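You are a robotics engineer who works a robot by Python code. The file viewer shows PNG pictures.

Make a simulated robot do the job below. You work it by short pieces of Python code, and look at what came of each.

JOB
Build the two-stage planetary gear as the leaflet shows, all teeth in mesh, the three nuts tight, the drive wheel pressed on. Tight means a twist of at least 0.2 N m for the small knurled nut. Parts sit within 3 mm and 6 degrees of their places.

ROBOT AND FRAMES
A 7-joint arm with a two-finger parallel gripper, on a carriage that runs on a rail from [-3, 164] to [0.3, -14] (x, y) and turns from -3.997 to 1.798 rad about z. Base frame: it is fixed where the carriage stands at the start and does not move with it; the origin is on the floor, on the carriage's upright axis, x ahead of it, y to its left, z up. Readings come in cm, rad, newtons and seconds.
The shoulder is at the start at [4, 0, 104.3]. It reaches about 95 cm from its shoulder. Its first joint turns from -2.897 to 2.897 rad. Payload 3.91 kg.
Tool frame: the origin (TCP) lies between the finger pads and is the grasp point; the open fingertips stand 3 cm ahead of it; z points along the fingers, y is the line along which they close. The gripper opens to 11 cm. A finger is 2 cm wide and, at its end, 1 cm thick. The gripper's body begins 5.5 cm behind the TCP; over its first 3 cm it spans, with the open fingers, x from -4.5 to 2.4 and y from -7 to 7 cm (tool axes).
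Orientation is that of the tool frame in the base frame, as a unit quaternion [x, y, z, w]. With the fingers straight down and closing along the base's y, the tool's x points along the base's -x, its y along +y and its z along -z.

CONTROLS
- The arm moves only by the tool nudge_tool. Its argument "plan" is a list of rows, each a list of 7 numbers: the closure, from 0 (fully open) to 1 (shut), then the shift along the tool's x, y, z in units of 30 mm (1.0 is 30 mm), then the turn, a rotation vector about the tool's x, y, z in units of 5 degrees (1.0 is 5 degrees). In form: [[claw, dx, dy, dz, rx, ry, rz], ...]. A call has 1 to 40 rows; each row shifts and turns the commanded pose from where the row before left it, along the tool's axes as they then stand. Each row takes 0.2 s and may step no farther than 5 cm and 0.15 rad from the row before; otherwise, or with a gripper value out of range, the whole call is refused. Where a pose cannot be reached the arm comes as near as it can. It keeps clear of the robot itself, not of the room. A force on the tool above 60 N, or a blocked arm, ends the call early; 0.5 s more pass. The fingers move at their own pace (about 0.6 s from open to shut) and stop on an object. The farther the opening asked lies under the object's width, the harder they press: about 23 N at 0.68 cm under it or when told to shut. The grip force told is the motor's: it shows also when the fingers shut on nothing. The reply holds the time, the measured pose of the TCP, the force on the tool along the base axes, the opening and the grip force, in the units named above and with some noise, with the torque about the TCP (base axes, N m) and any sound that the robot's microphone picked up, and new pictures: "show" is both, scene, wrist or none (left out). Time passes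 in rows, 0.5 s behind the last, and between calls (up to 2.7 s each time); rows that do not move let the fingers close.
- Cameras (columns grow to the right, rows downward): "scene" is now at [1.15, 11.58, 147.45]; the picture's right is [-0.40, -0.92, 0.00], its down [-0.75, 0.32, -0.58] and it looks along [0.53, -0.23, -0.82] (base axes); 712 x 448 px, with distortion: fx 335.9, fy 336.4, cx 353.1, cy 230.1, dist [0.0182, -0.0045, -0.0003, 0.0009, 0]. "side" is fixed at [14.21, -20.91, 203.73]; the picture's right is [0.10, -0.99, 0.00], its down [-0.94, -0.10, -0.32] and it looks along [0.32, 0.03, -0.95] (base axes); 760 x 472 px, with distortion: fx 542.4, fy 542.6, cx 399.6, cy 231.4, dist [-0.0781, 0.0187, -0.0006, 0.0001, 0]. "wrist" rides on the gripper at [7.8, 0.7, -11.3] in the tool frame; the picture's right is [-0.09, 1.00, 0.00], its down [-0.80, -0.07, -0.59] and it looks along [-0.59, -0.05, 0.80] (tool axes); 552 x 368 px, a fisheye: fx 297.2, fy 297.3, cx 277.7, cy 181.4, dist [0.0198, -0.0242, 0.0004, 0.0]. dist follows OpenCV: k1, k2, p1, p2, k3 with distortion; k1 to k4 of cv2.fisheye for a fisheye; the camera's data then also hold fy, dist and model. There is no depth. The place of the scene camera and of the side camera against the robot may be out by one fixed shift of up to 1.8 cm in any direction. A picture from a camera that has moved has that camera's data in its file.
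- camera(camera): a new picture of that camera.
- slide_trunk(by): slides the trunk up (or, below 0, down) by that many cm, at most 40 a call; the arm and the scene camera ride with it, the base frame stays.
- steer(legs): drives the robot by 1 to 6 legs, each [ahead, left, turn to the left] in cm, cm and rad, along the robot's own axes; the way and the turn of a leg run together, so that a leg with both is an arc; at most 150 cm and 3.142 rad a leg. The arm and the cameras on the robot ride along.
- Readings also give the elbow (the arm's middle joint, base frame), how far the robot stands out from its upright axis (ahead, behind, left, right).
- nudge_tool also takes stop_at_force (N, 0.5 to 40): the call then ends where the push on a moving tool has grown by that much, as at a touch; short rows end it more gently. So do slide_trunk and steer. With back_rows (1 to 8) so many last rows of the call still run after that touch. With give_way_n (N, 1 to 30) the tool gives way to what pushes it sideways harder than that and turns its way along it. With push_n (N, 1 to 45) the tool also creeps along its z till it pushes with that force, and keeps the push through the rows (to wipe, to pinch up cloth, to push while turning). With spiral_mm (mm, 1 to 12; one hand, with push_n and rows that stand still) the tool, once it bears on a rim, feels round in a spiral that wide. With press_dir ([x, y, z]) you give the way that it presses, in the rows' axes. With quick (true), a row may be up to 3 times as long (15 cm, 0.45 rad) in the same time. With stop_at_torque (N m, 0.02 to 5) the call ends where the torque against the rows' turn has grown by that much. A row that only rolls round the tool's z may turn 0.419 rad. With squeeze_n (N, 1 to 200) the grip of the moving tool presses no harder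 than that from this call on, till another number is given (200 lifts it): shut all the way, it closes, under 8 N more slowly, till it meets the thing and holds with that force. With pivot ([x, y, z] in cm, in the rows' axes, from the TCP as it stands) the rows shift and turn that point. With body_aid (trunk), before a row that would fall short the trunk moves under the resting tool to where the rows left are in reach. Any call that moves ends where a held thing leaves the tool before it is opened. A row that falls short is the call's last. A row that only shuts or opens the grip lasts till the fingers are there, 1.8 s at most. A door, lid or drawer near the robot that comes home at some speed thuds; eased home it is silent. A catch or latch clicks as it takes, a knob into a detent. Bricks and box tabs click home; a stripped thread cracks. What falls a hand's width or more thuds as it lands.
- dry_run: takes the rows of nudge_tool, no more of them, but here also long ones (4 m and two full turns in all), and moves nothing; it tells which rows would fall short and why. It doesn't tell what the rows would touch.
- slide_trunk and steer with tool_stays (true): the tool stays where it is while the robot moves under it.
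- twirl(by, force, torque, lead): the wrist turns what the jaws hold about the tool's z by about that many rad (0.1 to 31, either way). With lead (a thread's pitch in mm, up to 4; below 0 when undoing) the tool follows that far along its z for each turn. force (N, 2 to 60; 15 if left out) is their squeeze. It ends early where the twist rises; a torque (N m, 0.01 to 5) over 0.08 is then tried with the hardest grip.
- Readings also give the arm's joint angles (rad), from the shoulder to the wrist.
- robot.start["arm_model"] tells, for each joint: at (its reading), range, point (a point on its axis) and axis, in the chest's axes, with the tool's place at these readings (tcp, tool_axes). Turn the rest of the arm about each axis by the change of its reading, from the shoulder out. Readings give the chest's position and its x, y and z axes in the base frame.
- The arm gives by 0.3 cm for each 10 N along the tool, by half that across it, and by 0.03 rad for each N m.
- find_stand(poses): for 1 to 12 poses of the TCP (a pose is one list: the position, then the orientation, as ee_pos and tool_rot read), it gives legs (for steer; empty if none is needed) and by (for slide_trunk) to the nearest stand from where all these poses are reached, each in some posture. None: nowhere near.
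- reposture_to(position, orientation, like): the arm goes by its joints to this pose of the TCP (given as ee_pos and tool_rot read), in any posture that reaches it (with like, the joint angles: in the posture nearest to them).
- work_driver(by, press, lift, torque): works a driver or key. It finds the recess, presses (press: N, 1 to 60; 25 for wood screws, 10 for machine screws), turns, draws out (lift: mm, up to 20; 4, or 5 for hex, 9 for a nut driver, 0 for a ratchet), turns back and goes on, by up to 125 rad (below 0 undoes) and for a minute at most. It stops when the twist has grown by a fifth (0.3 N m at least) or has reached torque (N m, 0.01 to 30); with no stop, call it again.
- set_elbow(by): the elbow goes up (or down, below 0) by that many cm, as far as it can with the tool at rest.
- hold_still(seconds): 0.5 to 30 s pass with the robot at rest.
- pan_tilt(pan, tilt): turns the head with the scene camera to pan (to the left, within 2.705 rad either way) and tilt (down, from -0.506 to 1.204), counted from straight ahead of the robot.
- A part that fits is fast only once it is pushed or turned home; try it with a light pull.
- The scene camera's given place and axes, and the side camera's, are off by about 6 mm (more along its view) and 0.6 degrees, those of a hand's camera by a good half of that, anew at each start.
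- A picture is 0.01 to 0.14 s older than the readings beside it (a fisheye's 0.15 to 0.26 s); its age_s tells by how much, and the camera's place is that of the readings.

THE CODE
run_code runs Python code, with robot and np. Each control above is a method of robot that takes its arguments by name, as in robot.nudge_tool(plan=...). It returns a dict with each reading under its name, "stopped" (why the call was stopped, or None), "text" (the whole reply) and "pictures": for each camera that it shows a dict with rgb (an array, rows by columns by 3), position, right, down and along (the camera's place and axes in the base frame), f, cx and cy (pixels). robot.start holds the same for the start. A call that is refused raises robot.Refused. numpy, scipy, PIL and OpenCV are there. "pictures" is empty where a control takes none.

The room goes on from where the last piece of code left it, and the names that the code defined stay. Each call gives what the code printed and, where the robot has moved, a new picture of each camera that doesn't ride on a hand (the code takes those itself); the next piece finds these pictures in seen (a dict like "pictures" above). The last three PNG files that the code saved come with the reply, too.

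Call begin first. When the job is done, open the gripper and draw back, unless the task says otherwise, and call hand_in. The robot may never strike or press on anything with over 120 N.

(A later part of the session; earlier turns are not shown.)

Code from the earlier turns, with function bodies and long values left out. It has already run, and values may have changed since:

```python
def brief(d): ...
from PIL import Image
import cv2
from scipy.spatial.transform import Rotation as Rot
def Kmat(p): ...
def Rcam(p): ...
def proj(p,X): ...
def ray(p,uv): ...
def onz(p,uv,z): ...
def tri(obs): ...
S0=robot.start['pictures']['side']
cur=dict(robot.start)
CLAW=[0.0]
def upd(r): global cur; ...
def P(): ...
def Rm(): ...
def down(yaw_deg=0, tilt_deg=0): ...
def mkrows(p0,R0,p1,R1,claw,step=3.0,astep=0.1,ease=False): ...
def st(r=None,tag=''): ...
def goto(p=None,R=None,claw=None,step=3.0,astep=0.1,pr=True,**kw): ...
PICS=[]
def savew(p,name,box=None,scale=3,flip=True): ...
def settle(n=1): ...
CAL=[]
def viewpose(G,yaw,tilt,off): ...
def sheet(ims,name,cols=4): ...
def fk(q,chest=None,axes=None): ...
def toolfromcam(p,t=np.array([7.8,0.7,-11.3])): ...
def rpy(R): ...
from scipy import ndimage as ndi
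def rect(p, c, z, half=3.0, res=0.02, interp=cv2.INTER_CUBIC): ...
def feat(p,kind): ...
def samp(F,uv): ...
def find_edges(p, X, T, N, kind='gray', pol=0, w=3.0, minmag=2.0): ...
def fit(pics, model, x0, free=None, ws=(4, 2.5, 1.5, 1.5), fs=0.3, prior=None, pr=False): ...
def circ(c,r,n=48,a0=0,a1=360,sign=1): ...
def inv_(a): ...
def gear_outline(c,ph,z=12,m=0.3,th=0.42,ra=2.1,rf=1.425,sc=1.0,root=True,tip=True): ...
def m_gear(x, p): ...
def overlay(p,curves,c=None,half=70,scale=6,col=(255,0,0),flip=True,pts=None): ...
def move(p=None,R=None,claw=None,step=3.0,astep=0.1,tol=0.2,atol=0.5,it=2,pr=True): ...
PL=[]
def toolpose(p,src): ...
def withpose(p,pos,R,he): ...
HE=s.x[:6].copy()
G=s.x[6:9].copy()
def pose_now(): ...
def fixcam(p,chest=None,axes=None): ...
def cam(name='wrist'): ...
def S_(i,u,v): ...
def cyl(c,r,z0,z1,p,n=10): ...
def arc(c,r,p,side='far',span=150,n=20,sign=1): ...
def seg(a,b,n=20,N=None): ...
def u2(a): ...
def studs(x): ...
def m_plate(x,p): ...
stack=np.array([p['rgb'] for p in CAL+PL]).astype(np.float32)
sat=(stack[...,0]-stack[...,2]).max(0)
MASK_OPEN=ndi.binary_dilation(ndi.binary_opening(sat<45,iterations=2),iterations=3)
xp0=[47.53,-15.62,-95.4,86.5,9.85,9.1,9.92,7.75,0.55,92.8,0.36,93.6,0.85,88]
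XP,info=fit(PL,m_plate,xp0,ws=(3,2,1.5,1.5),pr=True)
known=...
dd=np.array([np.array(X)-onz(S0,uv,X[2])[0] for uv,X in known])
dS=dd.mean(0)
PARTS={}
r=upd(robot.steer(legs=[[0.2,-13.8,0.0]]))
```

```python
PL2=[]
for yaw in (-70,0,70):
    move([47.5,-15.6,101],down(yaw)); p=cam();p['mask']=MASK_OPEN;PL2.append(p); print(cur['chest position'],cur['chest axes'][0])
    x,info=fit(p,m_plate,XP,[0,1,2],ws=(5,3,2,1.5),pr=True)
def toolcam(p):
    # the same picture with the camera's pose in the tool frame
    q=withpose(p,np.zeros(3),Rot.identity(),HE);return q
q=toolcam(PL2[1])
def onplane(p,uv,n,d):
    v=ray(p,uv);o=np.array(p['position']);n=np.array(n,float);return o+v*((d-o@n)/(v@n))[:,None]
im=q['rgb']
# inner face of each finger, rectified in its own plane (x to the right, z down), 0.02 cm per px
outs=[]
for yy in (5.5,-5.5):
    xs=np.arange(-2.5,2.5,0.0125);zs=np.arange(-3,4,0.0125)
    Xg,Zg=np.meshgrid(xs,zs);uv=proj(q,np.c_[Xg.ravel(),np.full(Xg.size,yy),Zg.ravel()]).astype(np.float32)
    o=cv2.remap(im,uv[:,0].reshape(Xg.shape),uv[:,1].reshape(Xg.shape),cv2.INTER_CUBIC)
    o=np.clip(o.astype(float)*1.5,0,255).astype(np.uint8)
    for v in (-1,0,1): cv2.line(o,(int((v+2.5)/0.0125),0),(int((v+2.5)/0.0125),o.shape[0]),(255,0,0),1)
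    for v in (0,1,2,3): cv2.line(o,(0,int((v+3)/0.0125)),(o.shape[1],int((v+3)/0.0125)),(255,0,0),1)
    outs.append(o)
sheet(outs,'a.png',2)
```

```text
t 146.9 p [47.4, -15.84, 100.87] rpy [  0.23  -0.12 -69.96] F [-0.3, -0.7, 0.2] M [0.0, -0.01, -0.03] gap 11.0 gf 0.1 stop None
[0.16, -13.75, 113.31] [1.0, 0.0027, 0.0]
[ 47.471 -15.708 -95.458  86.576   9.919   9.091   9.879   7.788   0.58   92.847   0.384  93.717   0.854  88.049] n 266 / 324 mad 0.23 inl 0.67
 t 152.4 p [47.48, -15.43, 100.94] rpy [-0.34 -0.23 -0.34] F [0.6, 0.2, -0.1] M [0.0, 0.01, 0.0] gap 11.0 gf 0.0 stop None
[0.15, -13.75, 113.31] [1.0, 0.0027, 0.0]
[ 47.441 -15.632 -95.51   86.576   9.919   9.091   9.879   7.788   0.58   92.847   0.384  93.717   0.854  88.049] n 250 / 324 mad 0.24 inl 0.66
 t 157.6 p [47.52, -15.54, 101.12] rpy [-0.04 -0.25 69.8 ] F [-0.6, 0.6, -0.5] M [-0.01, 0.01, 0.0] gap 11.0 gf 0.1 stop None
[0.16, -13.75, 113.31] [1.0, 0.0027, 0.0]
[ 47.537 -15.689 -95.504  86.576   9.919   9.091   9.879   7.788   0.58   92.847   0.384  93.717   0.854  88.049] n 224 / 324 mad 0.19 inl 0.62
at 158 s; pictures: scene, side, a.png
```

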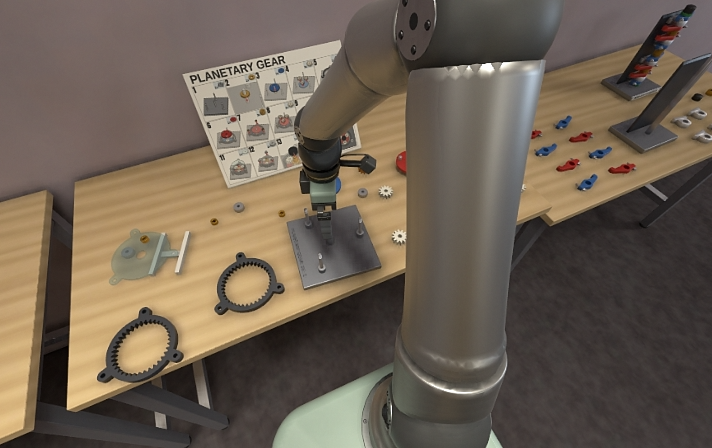

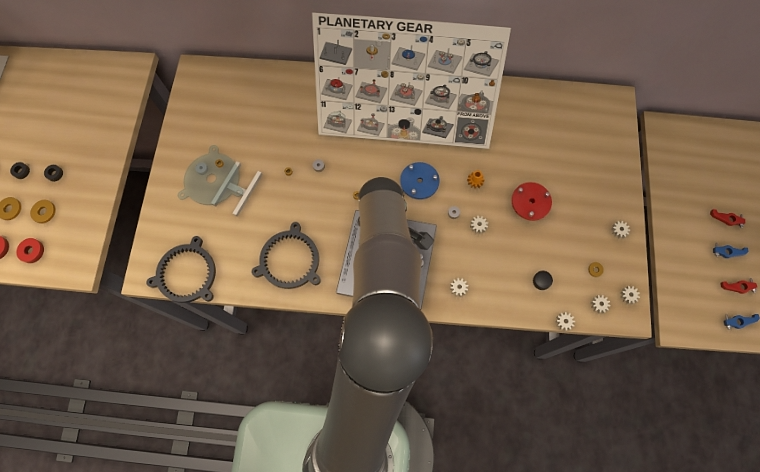

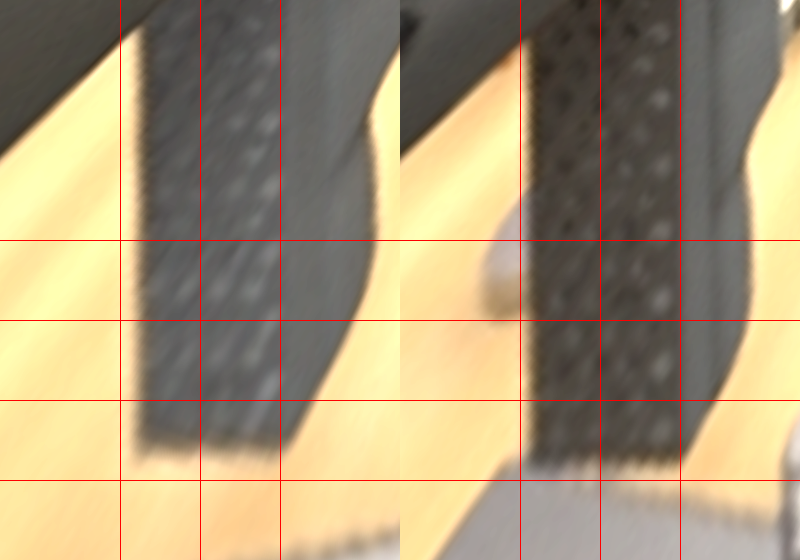

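```python
move([50,-42,100],down(0),claw=1.0)
move([50,-42,90.5],down(0))
pc=cam()
def touch(d,f=3,stepcm=0.25,pr=True,**kw):
    d=np.array(d,float);n=int(np.ceil(np.linalg.norm(d)/stepcm));dt=Rm().inv().apply(d/n)/3
    r=upd(robot.nudge_tool(plan=[[CLAW[0],*map(float,dt),0,0,0]]*n,stop_at_force=f,**kw))
    if pr: st(r)
    return r
r=touch([0,0,-4],3);print(r['text']);print(pose_now()[0])
r=settle(4);print(r['text'])
pt=cam()
move(P()+[0,0,0.5]);r=touch([0,0,-1],2,0.05);print(pose_now()[0]);r=settle(4);print(r['mean force'])
move([50,-42,93],down(0))
sheet([np.ascontiguousarray(cv2.resize(p['rgb'][60:240,180:380],None,fx=4,fy=4,interpolation=cv2.INTER_CUBIC)[::-1,::-1]) for p in (pc,pt)],'a.png',2)
```

```text
t 162.4 p [50.16, -42.02, 99.96] rpy [0.23 0.23 0.  ] F [0.4, 0.7, 0.8] M [0.02, 0.0, -0.03] gap 0.0 gf 17.3 stop None
 t 163.9 p [49.88, -42.14, 90.49] rpy [-0.46  0.11 -0.  ] F [0.2, -0.3, -0.2] M [-0.02, 0.0, -0.02] gap 0.0 gf 18.2 stop None
 t 166.8 p [49.96, -42.08, 87.96] rpy [-0.46  0.11 -0.  ] F [0.3, -0.7, -0.5] M [0.01, -0.03, -0.01] gap 0.0 gf 17.4 stop stopped in row 12: the force on the tool changed by as much as was asked; the commanded pose now lies on the row's line, as far along as the tool got
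t: 166.8
ee_pos: [49.96, -42.08, 87.96]
tool_rot: [0.0, 1.0, -0.004, -0.001]
ft_force: [0.3, -0.7, -0.5]
moment: [0.01, -0.03, -0.01]
finger_gap: 0.0
gripper_force: 17.4
joint angles: [0.606, 0.826, 0.065, 1.726, -0.098, 0.592, -0.478]
elbow: [29.77, -30.73, 136.21]
joints allow a turn about the tool's z of: [4.363, -3.316]
trunk travel left (down, up): [-57.7, 1.3]
robot x, y, heading: [0.52, -13.54, 0.006]
stands out: [55.5, 20.9, 198.8, 34.1]
chest position: [0.33, -13.71, 113.22]
chest axes: [[1.0, 0.0027, 0.0], [-0.0027, 1.0, 0.0], [0.0, 0.0, 1.0]]
head pan, tilt: [-0.408, 0.956]
stopped in row 12: the force on the tool changed by as much as was asked; the commanded pose now lies on the row's line, as far along as the tool got
[ 49.904 -42.094  87.947]
t: 168.3
ee_pos: [49.92, -42.24, 87.97]
tool_rot: [0.0, 1.0, -0.004, -0.001]
ft_force: [0.9, -0.5, 0.2]
mean force: [-0.07, -0.23, 0.15]
moment: [0.01, -0.02, 0.03]
finger_gap: 0.0
gripper_force: 18.0
joint angles: [0.607, 0.826, 0.065, 1.724, -0.098, 0.592, -0.48]
elbow: [29.77, -30.73, 136.21]
joints allow a turn about the tool's z of: [4.363, -3.142]
trunk travel left (down, up): [-57.7, 1.3]
robot x, y, heading: [0.52, -13.54, 0.006]
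stands out: [55.4, 20.9, 198.8, 34.2]
chest position: [0.32, -13.72, 113.22]
chest axes: [[1.0, 0.0027, 0.0], [-0.0027, 1.0, 0.0001], [0.0, -0.0001, 1.0]]
head pan, tilt: [-0.408, 0.956]
 t 169.1 p [49.88, -42.14, 88.44] rpy [-0.46  0.11 -0.  ] F [0.8, 0.0, 0.8] M [0.03, 0.01, 0.01] gap 0.0 gf 18.6 stop None
 t 171.7 p [49.93, -42.26, 88.04] rpy [-0.46  0.11 -0.  ] F [-0.3, 0.2, 0.8] M [0.03, -0.03, 0.02] gap 0.0 gf 18.1 stop stopped in row 10: the force on the tool changed by as much as was asked; the commanded pose now lies on the row's line, as far along as the tool got
[ 49.919 -42.21   88.004]
[-0.02, -0.1, -0.05]
 t 175.7 p [49.92, -41.9, 92.75] rpy [ 0.   -0.11  0.  ] F [0.0, 0.0, -0.3] M [0.01, 0.03, -0.01] gap 0.0 gf 18.4 stop None
at 176 s; pictures: scene, side, a.png
```

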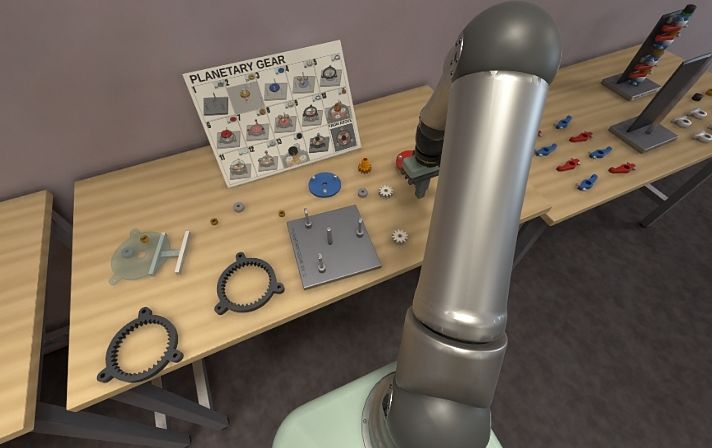

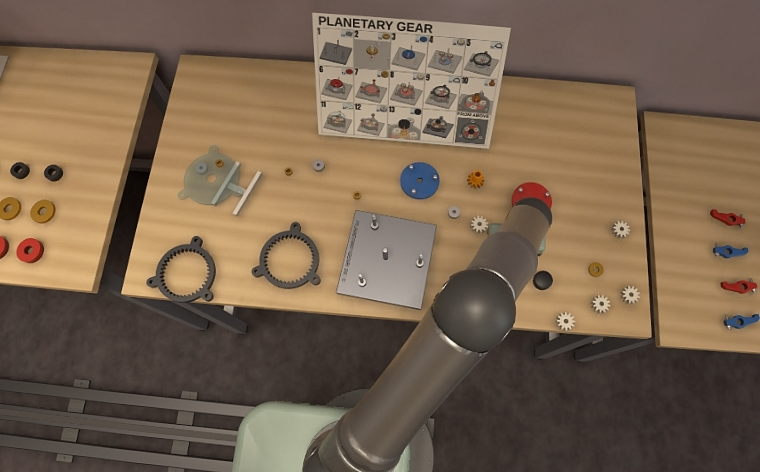

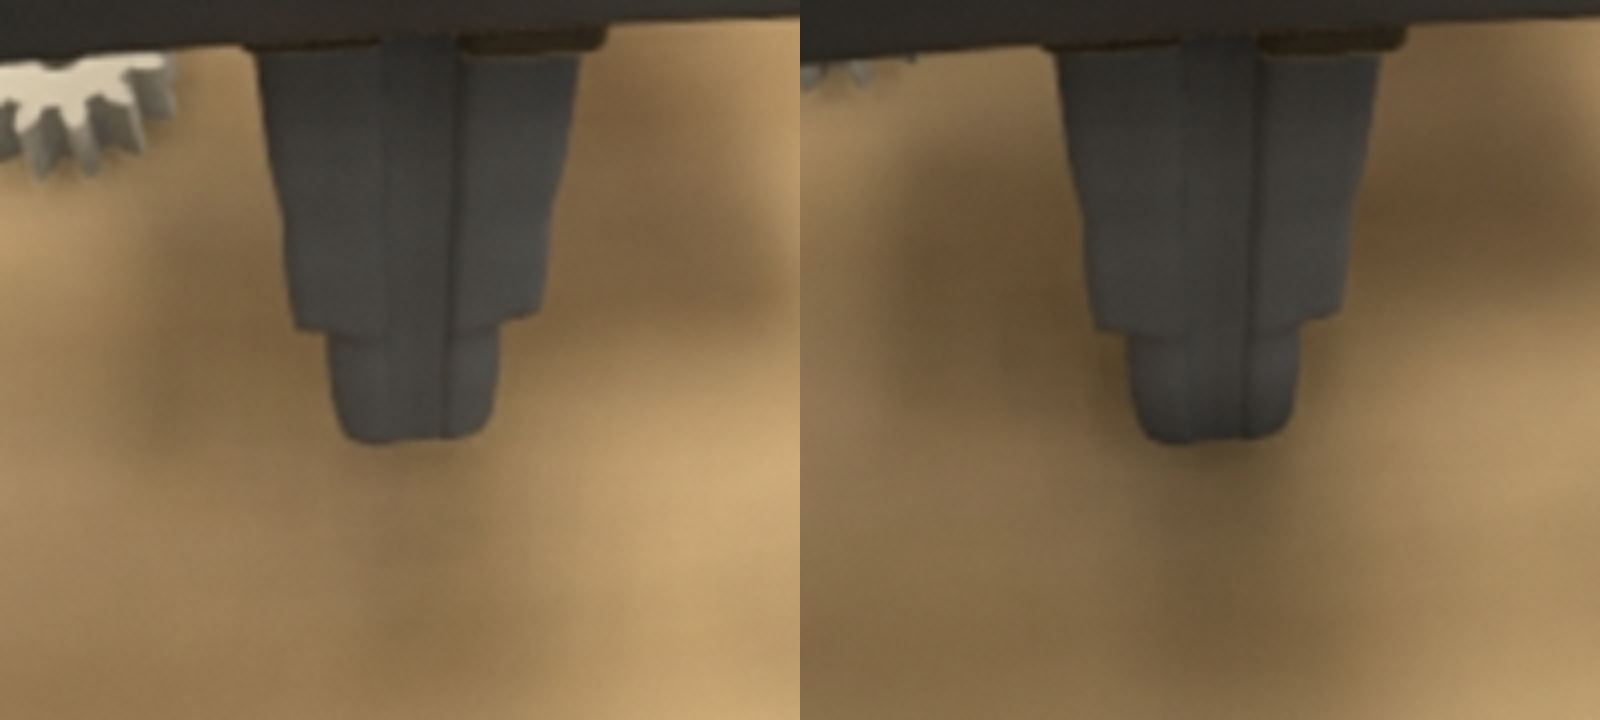

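```python
ZT=84.97
LOG=[]
CH={'pos':np.array([0.25,-13.70,113.28]),'A':Rot.from_euler('z',0.0027*-1).as_matrix(),'i0':0}
print(np.array(cur['chest axes']).T, CH['A'])
def upd(r):
    global cur
    if 'ee_pos' in r:
        cur=r; LOG.append({k:r.get(k) for k in ('t','ee_pos','tool_rot','joint angles','chest position','chest axes','ft_force','moment','finger_gap')})
    return r
def tdown(X,yaw,dist=13,tilt=0,off=(0,0)):
    R=down(yaw,tilt);return np.array(X,float)-R.apply([off[0],off[1],dist]),R
def look(X,yaw,dist=11,tilt=0,off=(0,0),claw=0.0):
    p_,R_=tdown(X,yaw,dist,tilt,off);move(p_,R_,claw=claw,pr=False);p=cam()
    if np.linalg.norm(P()-p_)>0.5: print('short',P(),p_)
    if claw==0: p['mask']=MASK_OPEN
    return p
def zoom(p,X,half=60,scale=4,curves=None):
    c=proj(p,X)[0]
    if curves: return overlay(p,curves,c=c,half=half,scale=scale)
    M=np.array([[scale,0,-scale*(c[0]-half)],[0,scale,-scale*(c[1]-half)]],float)
    return np.ascontiguousarray(cv2.warpAffine(p['rgb'],M,(int(2*half*scale),int(2*half*scale)),flags=cv2.INTER_CUBIC)[::-1,::-1])
move([50,-42,97],down(0),claw=0)
V={}
V['washer']=[look(PARTS['washer'],-45,8),look(PARTS['washer'],-45,9,-30),look(PARTS['washer'],30,8)]
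move(P()+[0,0,4],pr=False)
V['wheel']=[look(PARTS['wheel'],30,9),look(PARTS['wheel'],-45,9,-30)]
move(P()+[0,0,4],pr=False)
V['red']=[look(PARTS['red'],-30,10,-35),look(PARTS['red'],-30,10,0),look(PARTS['red'],50,10,0)]
sheet([zoom(p,PARTS[n],50,4) for n in ('washer','wheel') for p in V[n]],'a.png',3)
sheet([zoom(p,PARTS[n],90,3) for n in ('red',) for p in V[n]],'b.png',3)
st()
```

```text
[[ 1.    -0.003  0.   ]
 [ 0.003  1.     0.   ]
 [ 0.     0.     1.   ]] [[ 1.     0.003  0.   ]
 [-0.003  1.    -0.   ]
 [-0.     0.     1.   ]]
 t 177.7 p [49.92, -42.0, 97.11] rpy [0.23 0.23 0.  ] F [-0.4, 0.2, 0.4] M [-0.01, 0.0, 0.0] gap 10.98 gf 0.0 stop None
 t 207.5 p [64.47, -47.99, 97.03] rpy [ 0.36 -0.04 49.8 ] F [0.0, 0.0, -0.2] M [0.04, 0.0, 0.01] gap 10.98 gf 0.0 stop None
at 208 s; pictures: scene, side, a.png, b.png
```

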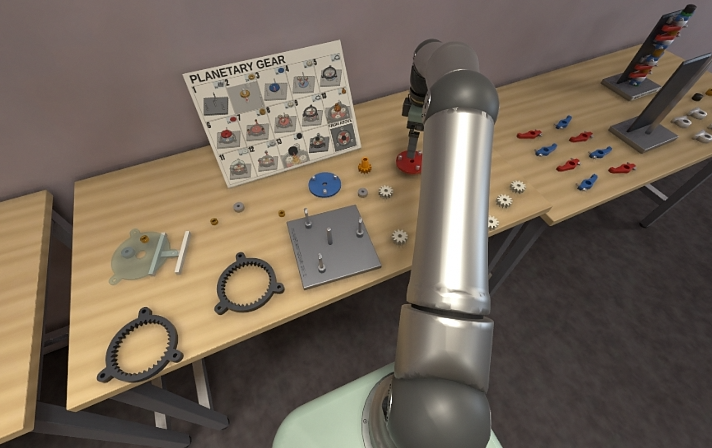

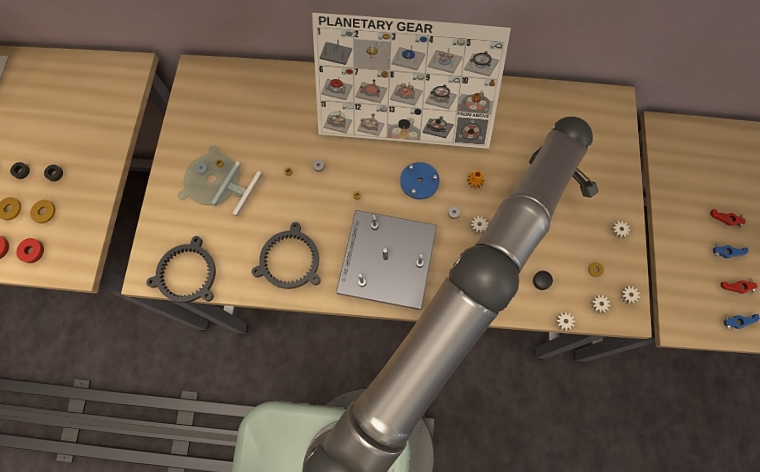

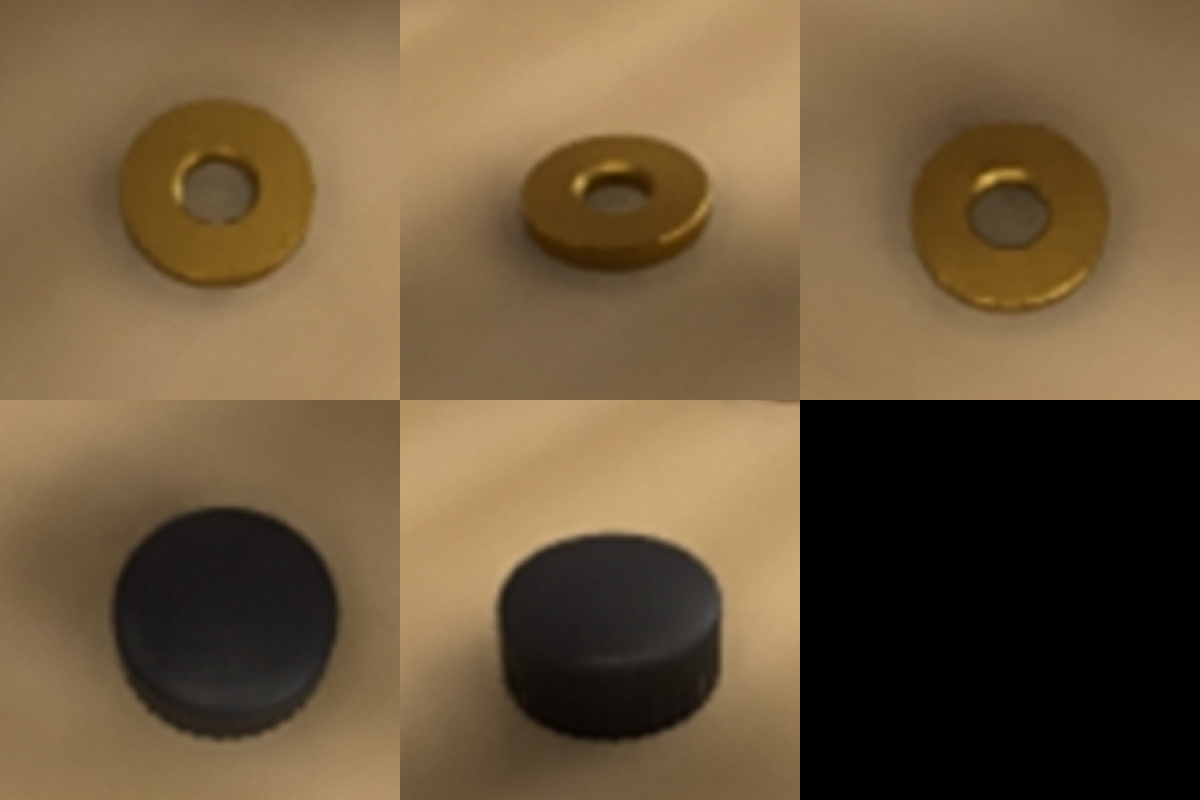

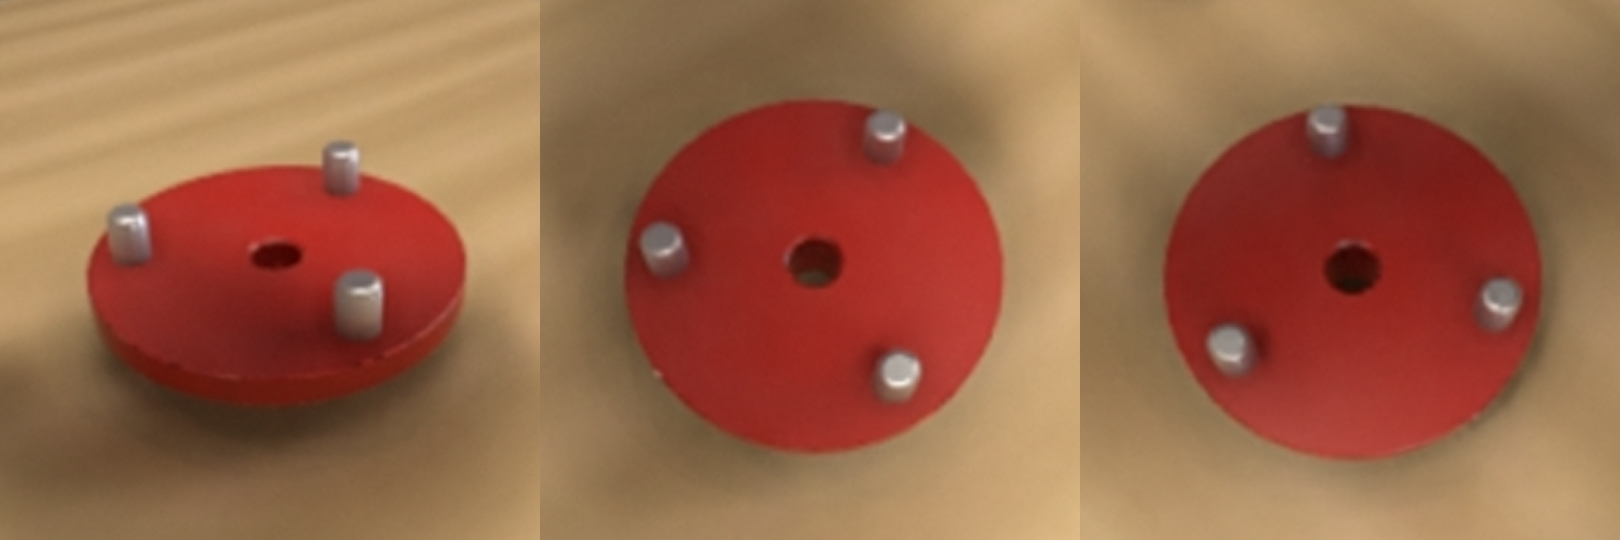

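```python
move(P()+[-3,3,3],down(20),pr=False)
V['sun']=[look(PARTS['sun'],0,11,-30),look(PARTS['sun'],0,11,0)]
V['n1']=[look(PARTS['n1'],0,10,0),look(PARTS['n1'],-40,11,-30)]
V['blue']=[look(PARTS['blue'],0,12,-30),look(PARTS['blue'],0,10,0),look(PARTS['blue'],-70,10,0)]
move(P()+[-3,5,4],down(0),pr=False)
V['s1']=[look(PARTS['s1'],-40,9,0),look(PARTS['s1'],-60,10,-30)]
move([55,0,101],down(0),pr=False)
V['r1']=[look(PARTS['r1'],0,13,0,(1,0)),look(PARTS['r1'],0,13,-30),look(PARTS['r1'],-70,13,0,(1,0))]
move([45,0,102],down(0))
sheet([zoom(p,PARTS[n],50,4) for n in ('sun','n1','s1') for p in V[n]],'a.png',3)
sheet([zoom(p,PARTS[n],90,3) for n in ('blue',) for p in V[n]],'b.png',3)
sheet([zoom(p,PARTS[n],120,3.5) for n in ('r1',) for p in V[n][:2]],'c.png',2)
def fkrel(q): return fk(q,np.zeros(3),np.eye(3))
def est_chest(i0=0):
    L={tuple(l['joint angles']):l for l in LOG[i0:]}.values()
    A=np.mean([np.array(l['chest axes']).T for l in L],0);A=Rot.from_matrix(A).as_matrix()
    d=np.array([np.array(l['ee_pos'])-A@fkrel(l['joint angles'])[0] for l in L])
    c=np.array([l['chest position'] for l in L])
    e=np.array([(Rot.from_quat(l['tool_rot'])*(Rot.from_matrix(A)*fkrel(l['joint angles'])[1]).inv()).as_rotvec() for l in L])
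    print(len(d),'from ee',d.mean(0),d.std(0),'chest read',c.mean(0),c.std(0),'rot',np.degrees(e.mean(0)),np.degrees(e.std(0)),'yaw',Rot.from_matrix(A).as_rotvec())
    return d.mean(0),A
CH['pos'],CH['A']=est_chest()
```

```text
t 256.1 p [45.1, -0.0, 102.08] rpy [ 0.11  0.11 -0.11] F [0.4, -0.1, 0.8] M [0.01, 0.03, -0.01] gap 10.98 gf 0.0 stop None
84 from ee [  0.267 -13.697 113.252] [0.059 0.07  0.078] chest read [  0.289 -13.726 113.25 ] [0.035 0.018 0.062] rot [-0.015  0.001  0.009] [0.069 0.078 0.095] yaw [ 0.    -0.     0.003]
at 256 s; pictures: scene, side, a.png, b.png, c.png
```

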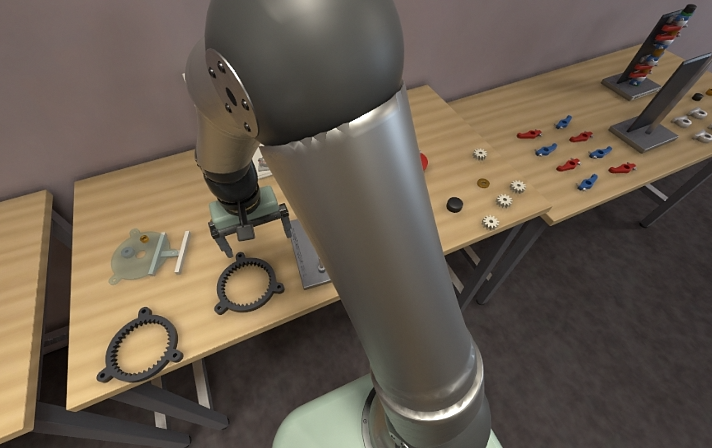

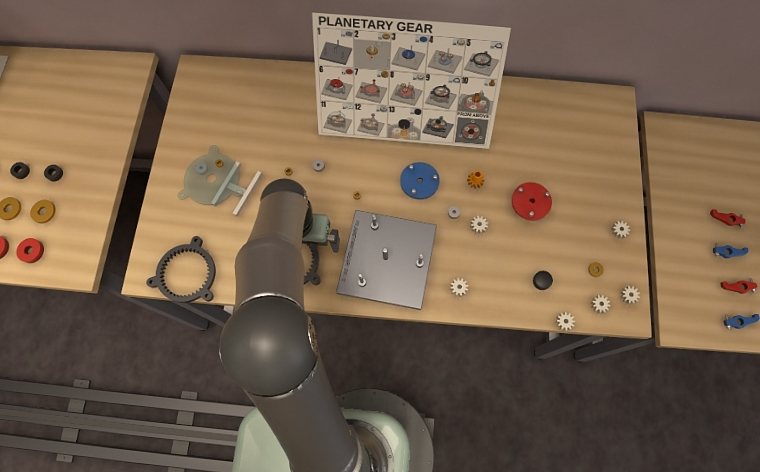

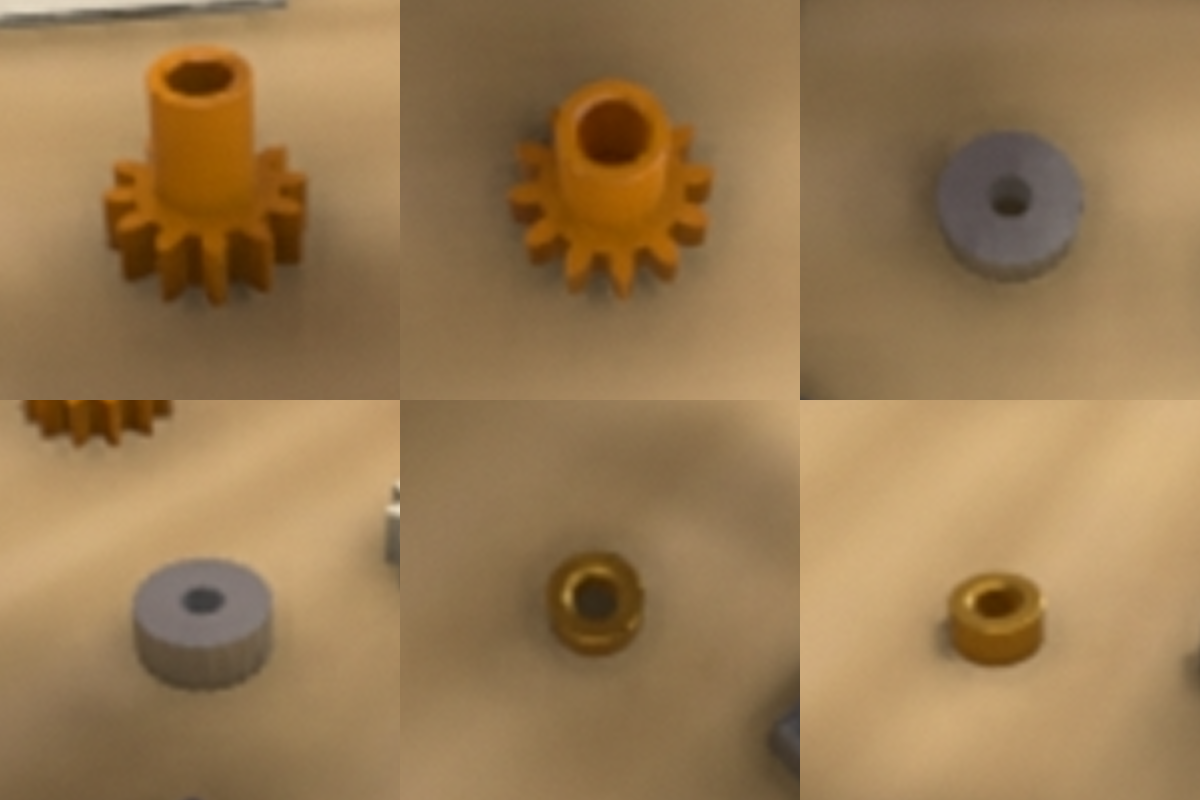

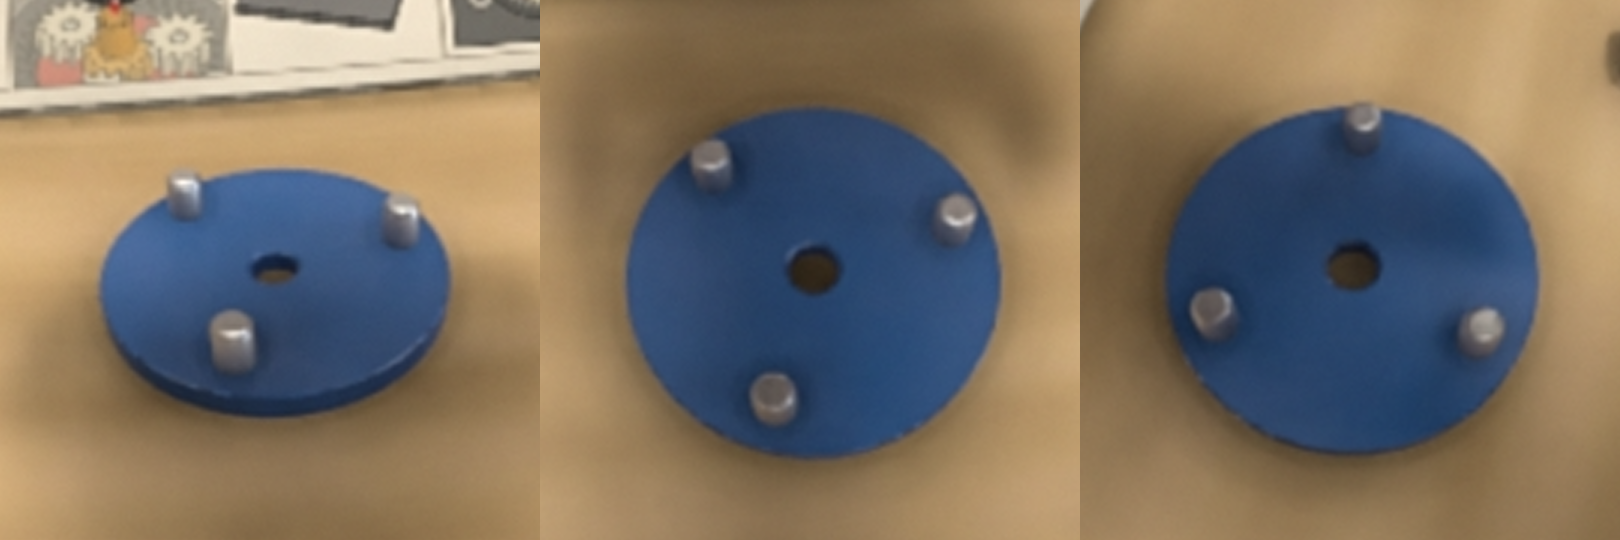

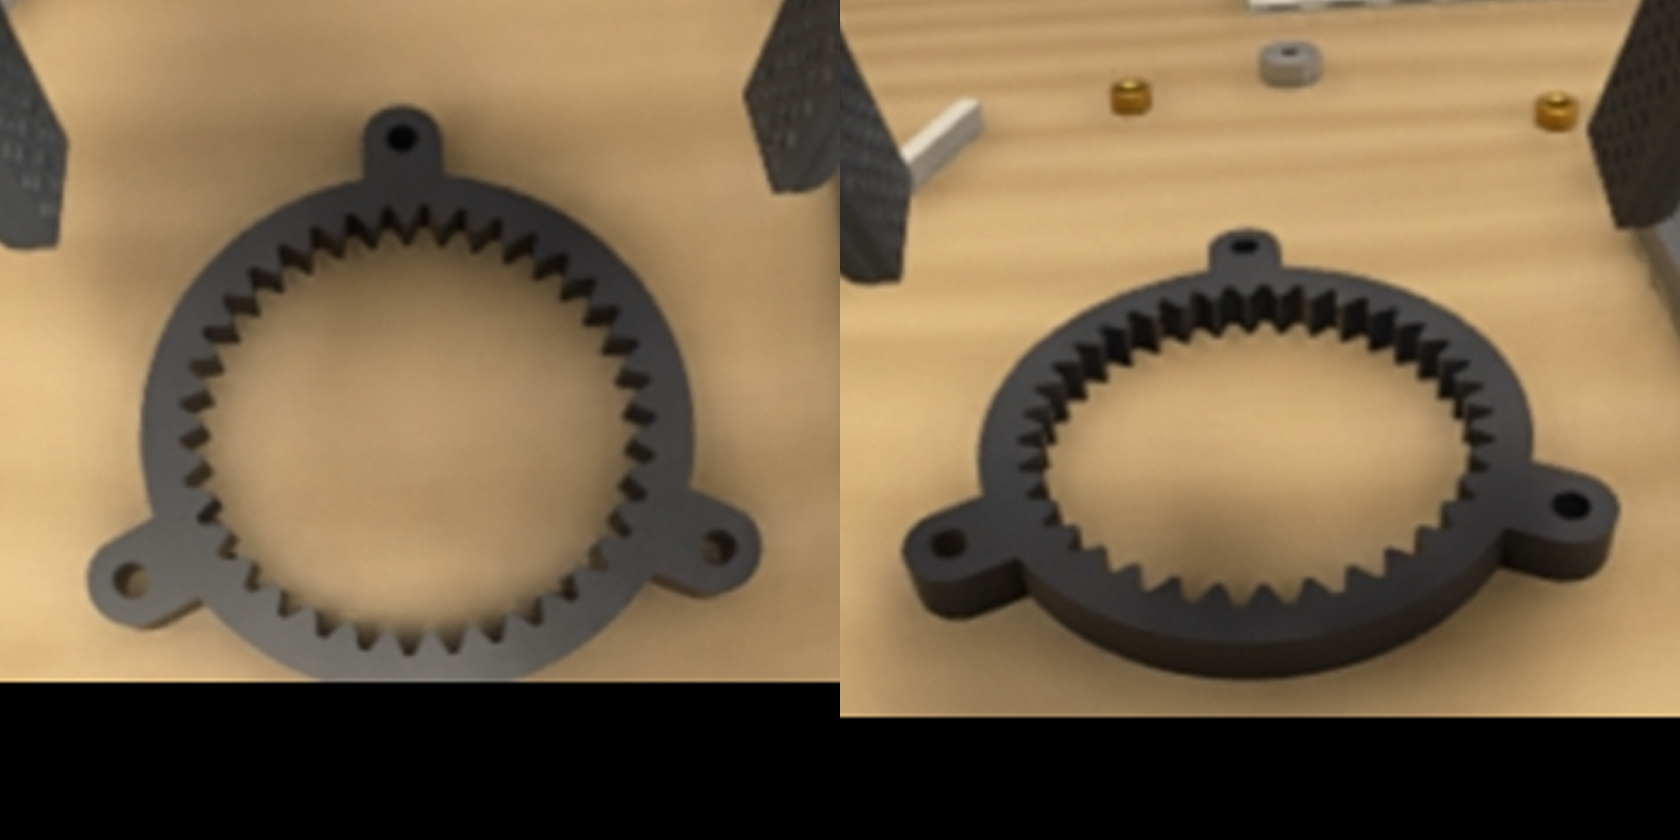

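```python
def pose_now():
    b,Rb=fk(cur['joint angles'],CH['pos'],CH['A']); return 0.75*b+0.25*P(),Rot.concatenate([Rb,Rm()]).mean(weights=[.75,.25])
def cam(name='wrist'):
    r=robot.camera(camera=name)
    p=r['pictures'][name]; p['tcp']=P().copy(); p['quat']=list(cur['tool_rot']); p['q']=cur.get('joint angles'); p['id']=len(PICS);p['gap']=cur['finger_gap']
    if name=='wrist':
        if np.linalg.norm(np.array(cur['chest position'])-CH['pos'])>0.35: print('CHEST MOVED',cur['chest position'],CH['pos'])
        fixcam(p,CH['pos'].copy(),CH['A'].copy())
        if p['gap']>10.8: p['mask']=MASK_OPEN
    PICS.append(p)
    return p
for L in list(V.values())+[PL2]:
    for p in L: fixcam(p,CH['pos'].copy(),CH['A'].copy())
x,info=fit(PL2,m_plate,XP,ws=(2,1.5),pr=True); x,info=fit(PL2,m_plate,XP,[0,1,2],ws=(2,1.5),pr=True)
def m_disc(kind='rgb',pol=0,hole=True):
    def m(x,p): # x,y,ztop,h,r,rh
        c=np.array(x[:3]);b=c-[0,0,x[3]]
        L=[(*arc(c,x[4],p,'far',170,30),kind,pol),(*arc(b,x[4],p,'near',170,30),kind,pol)]
        if hole: L.append((*arc(c,x[5],p,'near',160,14,-1),'rgb',0))
        return L
    return m
M={}
ims=[]
def dofit(n,m,x0,free=None,half=50,scale=4,ws=(6,4,2,1.5)):
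    x,info=fit(V[n],m,x0,[0,1],ws=ws[:2]);x,info=fit(V[n],m,x,free,ws=ws[1:]);print(n,x,'mad %.2f inl %.2f'%(info['mad'],info['inl']));M[n]=x
    return [zoom(p,x[:3],half,scale,m(x,p)) for p in V[n]]
ims+=dofit('washer',m_disc('b',-1),[*PARTS['washer'][:2],85.4,0.4,1.6,0.65])
ims+=dofit('wheel',m_disc('gray',-1,False),[*PARTS['wheel'][:2],86.9,1.9,2.0,0],[0,1,2,3,4])
ims+=dofit('n1',m_disc('sat',-1),[*PARTS['n1'][:2],86.2,1.2,1.25,0.35])
ims+=dofit('s1',m_disc('b',-1),[*PARTS['s1'][:2],86.0,1.0,0.8,0.45])
sheet(ims,'a.png',5)
def m_carrier(kind,pol):
    def m(x,p): # x,y,ztop,phase,h,r,rh,rpin,hpin,Rpin
        c=np.array(x[:3]);b=c-[0,0,x[4]]
        L=[(*arc(c,x[5],p,'far',170,50),kind,pol),(*arc(b,x[5],p,'near',150,50),kind,pol),(*arc(c,x[6],p,'near',170,14,-1),'rgb',0)]
        for k in range(3):
            q=c+x[9]*u2(x[3]+120*k)
            L+=[(*arc(q,x[7],p,'near',170,10),kind,-pol),(*cyl(q,x[7],c[2]+0.1,c[2]+x[8]-0.15,p,4),kind,-pol),(*arc(q+[0,0,x[8]],x[7]-0.08,p,'far',140,8),'rgb',0)]
        return L
    return m
m_blue=m_carrier('br',1);m_red=m_carrier('rg',1)
def pinphase(p,c,z,uvz,half,scale):
    c0=proj(p,c)[0];uv=c0+(np.array([half*scale,half*scale])-np.array(uvz))/scale
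    X=onz(p,uv,z)[0];d=X-c;return np.degrees(np.arctan2(d[1],d[0]))
pb=pinphase(V['blue'][1],PARTS['blue'],87,(773-540,393),90,3);pr_=pinphase(V['red'][1],PARTS['red'],88.6,(899-540,370),90,3);print(pb,pr_)
ims=dofit('blue',m_blue,[*PARTS['blue'][:2],85.7,pb,0.7,4.5,0.65,0.48,1.3,3.6],half=80,scale=3.5)
ims+=dofit('red',m_red,[*PARTS['red'][:2],87.3,pr_,0.7,4.5,0.65,0.48,1.3,3.6],half=80,scale=3.5)
sheet(ims,'b.png',3)
```

```text
[ 47.536 -15.642 -95.588  86.521   9.888   9.098   9.852   7.765   0.585  92.701   0.387  93.669   0.833  87.968] n 753 / 972 mad 0.34 inl 0.53
[ 47.546 -15.647 -95.572  86.576   9.919   9.091   9.879   7.788   0.58   92.847   0.384  93.717   0.854  88.049] n 744 / 972 mad 0.45 inl 0.43
washer [ 49.858 -63.681  85.541   0.486   1.696   0.699] mad 0.32 inl 0.72
wheel [ 45.974 -51.359  86.68    1.671   2.06    0.   ] mad 0.11 inl 0.98
n1 [ 60.28  -30.334  86.056   0.978   1.327   0.399] mad 0.25 inl 0.72
s1 [62.311 -7.235 85.829  0.845  0.892  0.465] mad 0.16 inl 0.93
161.7696319584197 177.57797543895867
blue [ 67.63  -21.654  85.798 160.708   0.762   4.653   0.689   0.499   1.258   3.614] mad 0.26 inl 0.77
red [ 64.415 -48.129  87.464 175.122   0.772   4.65    0.693   0.492   1.267   3.604] mad 0.25 inl 0.76
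at 256 s; pictures: a.png, b.png
```

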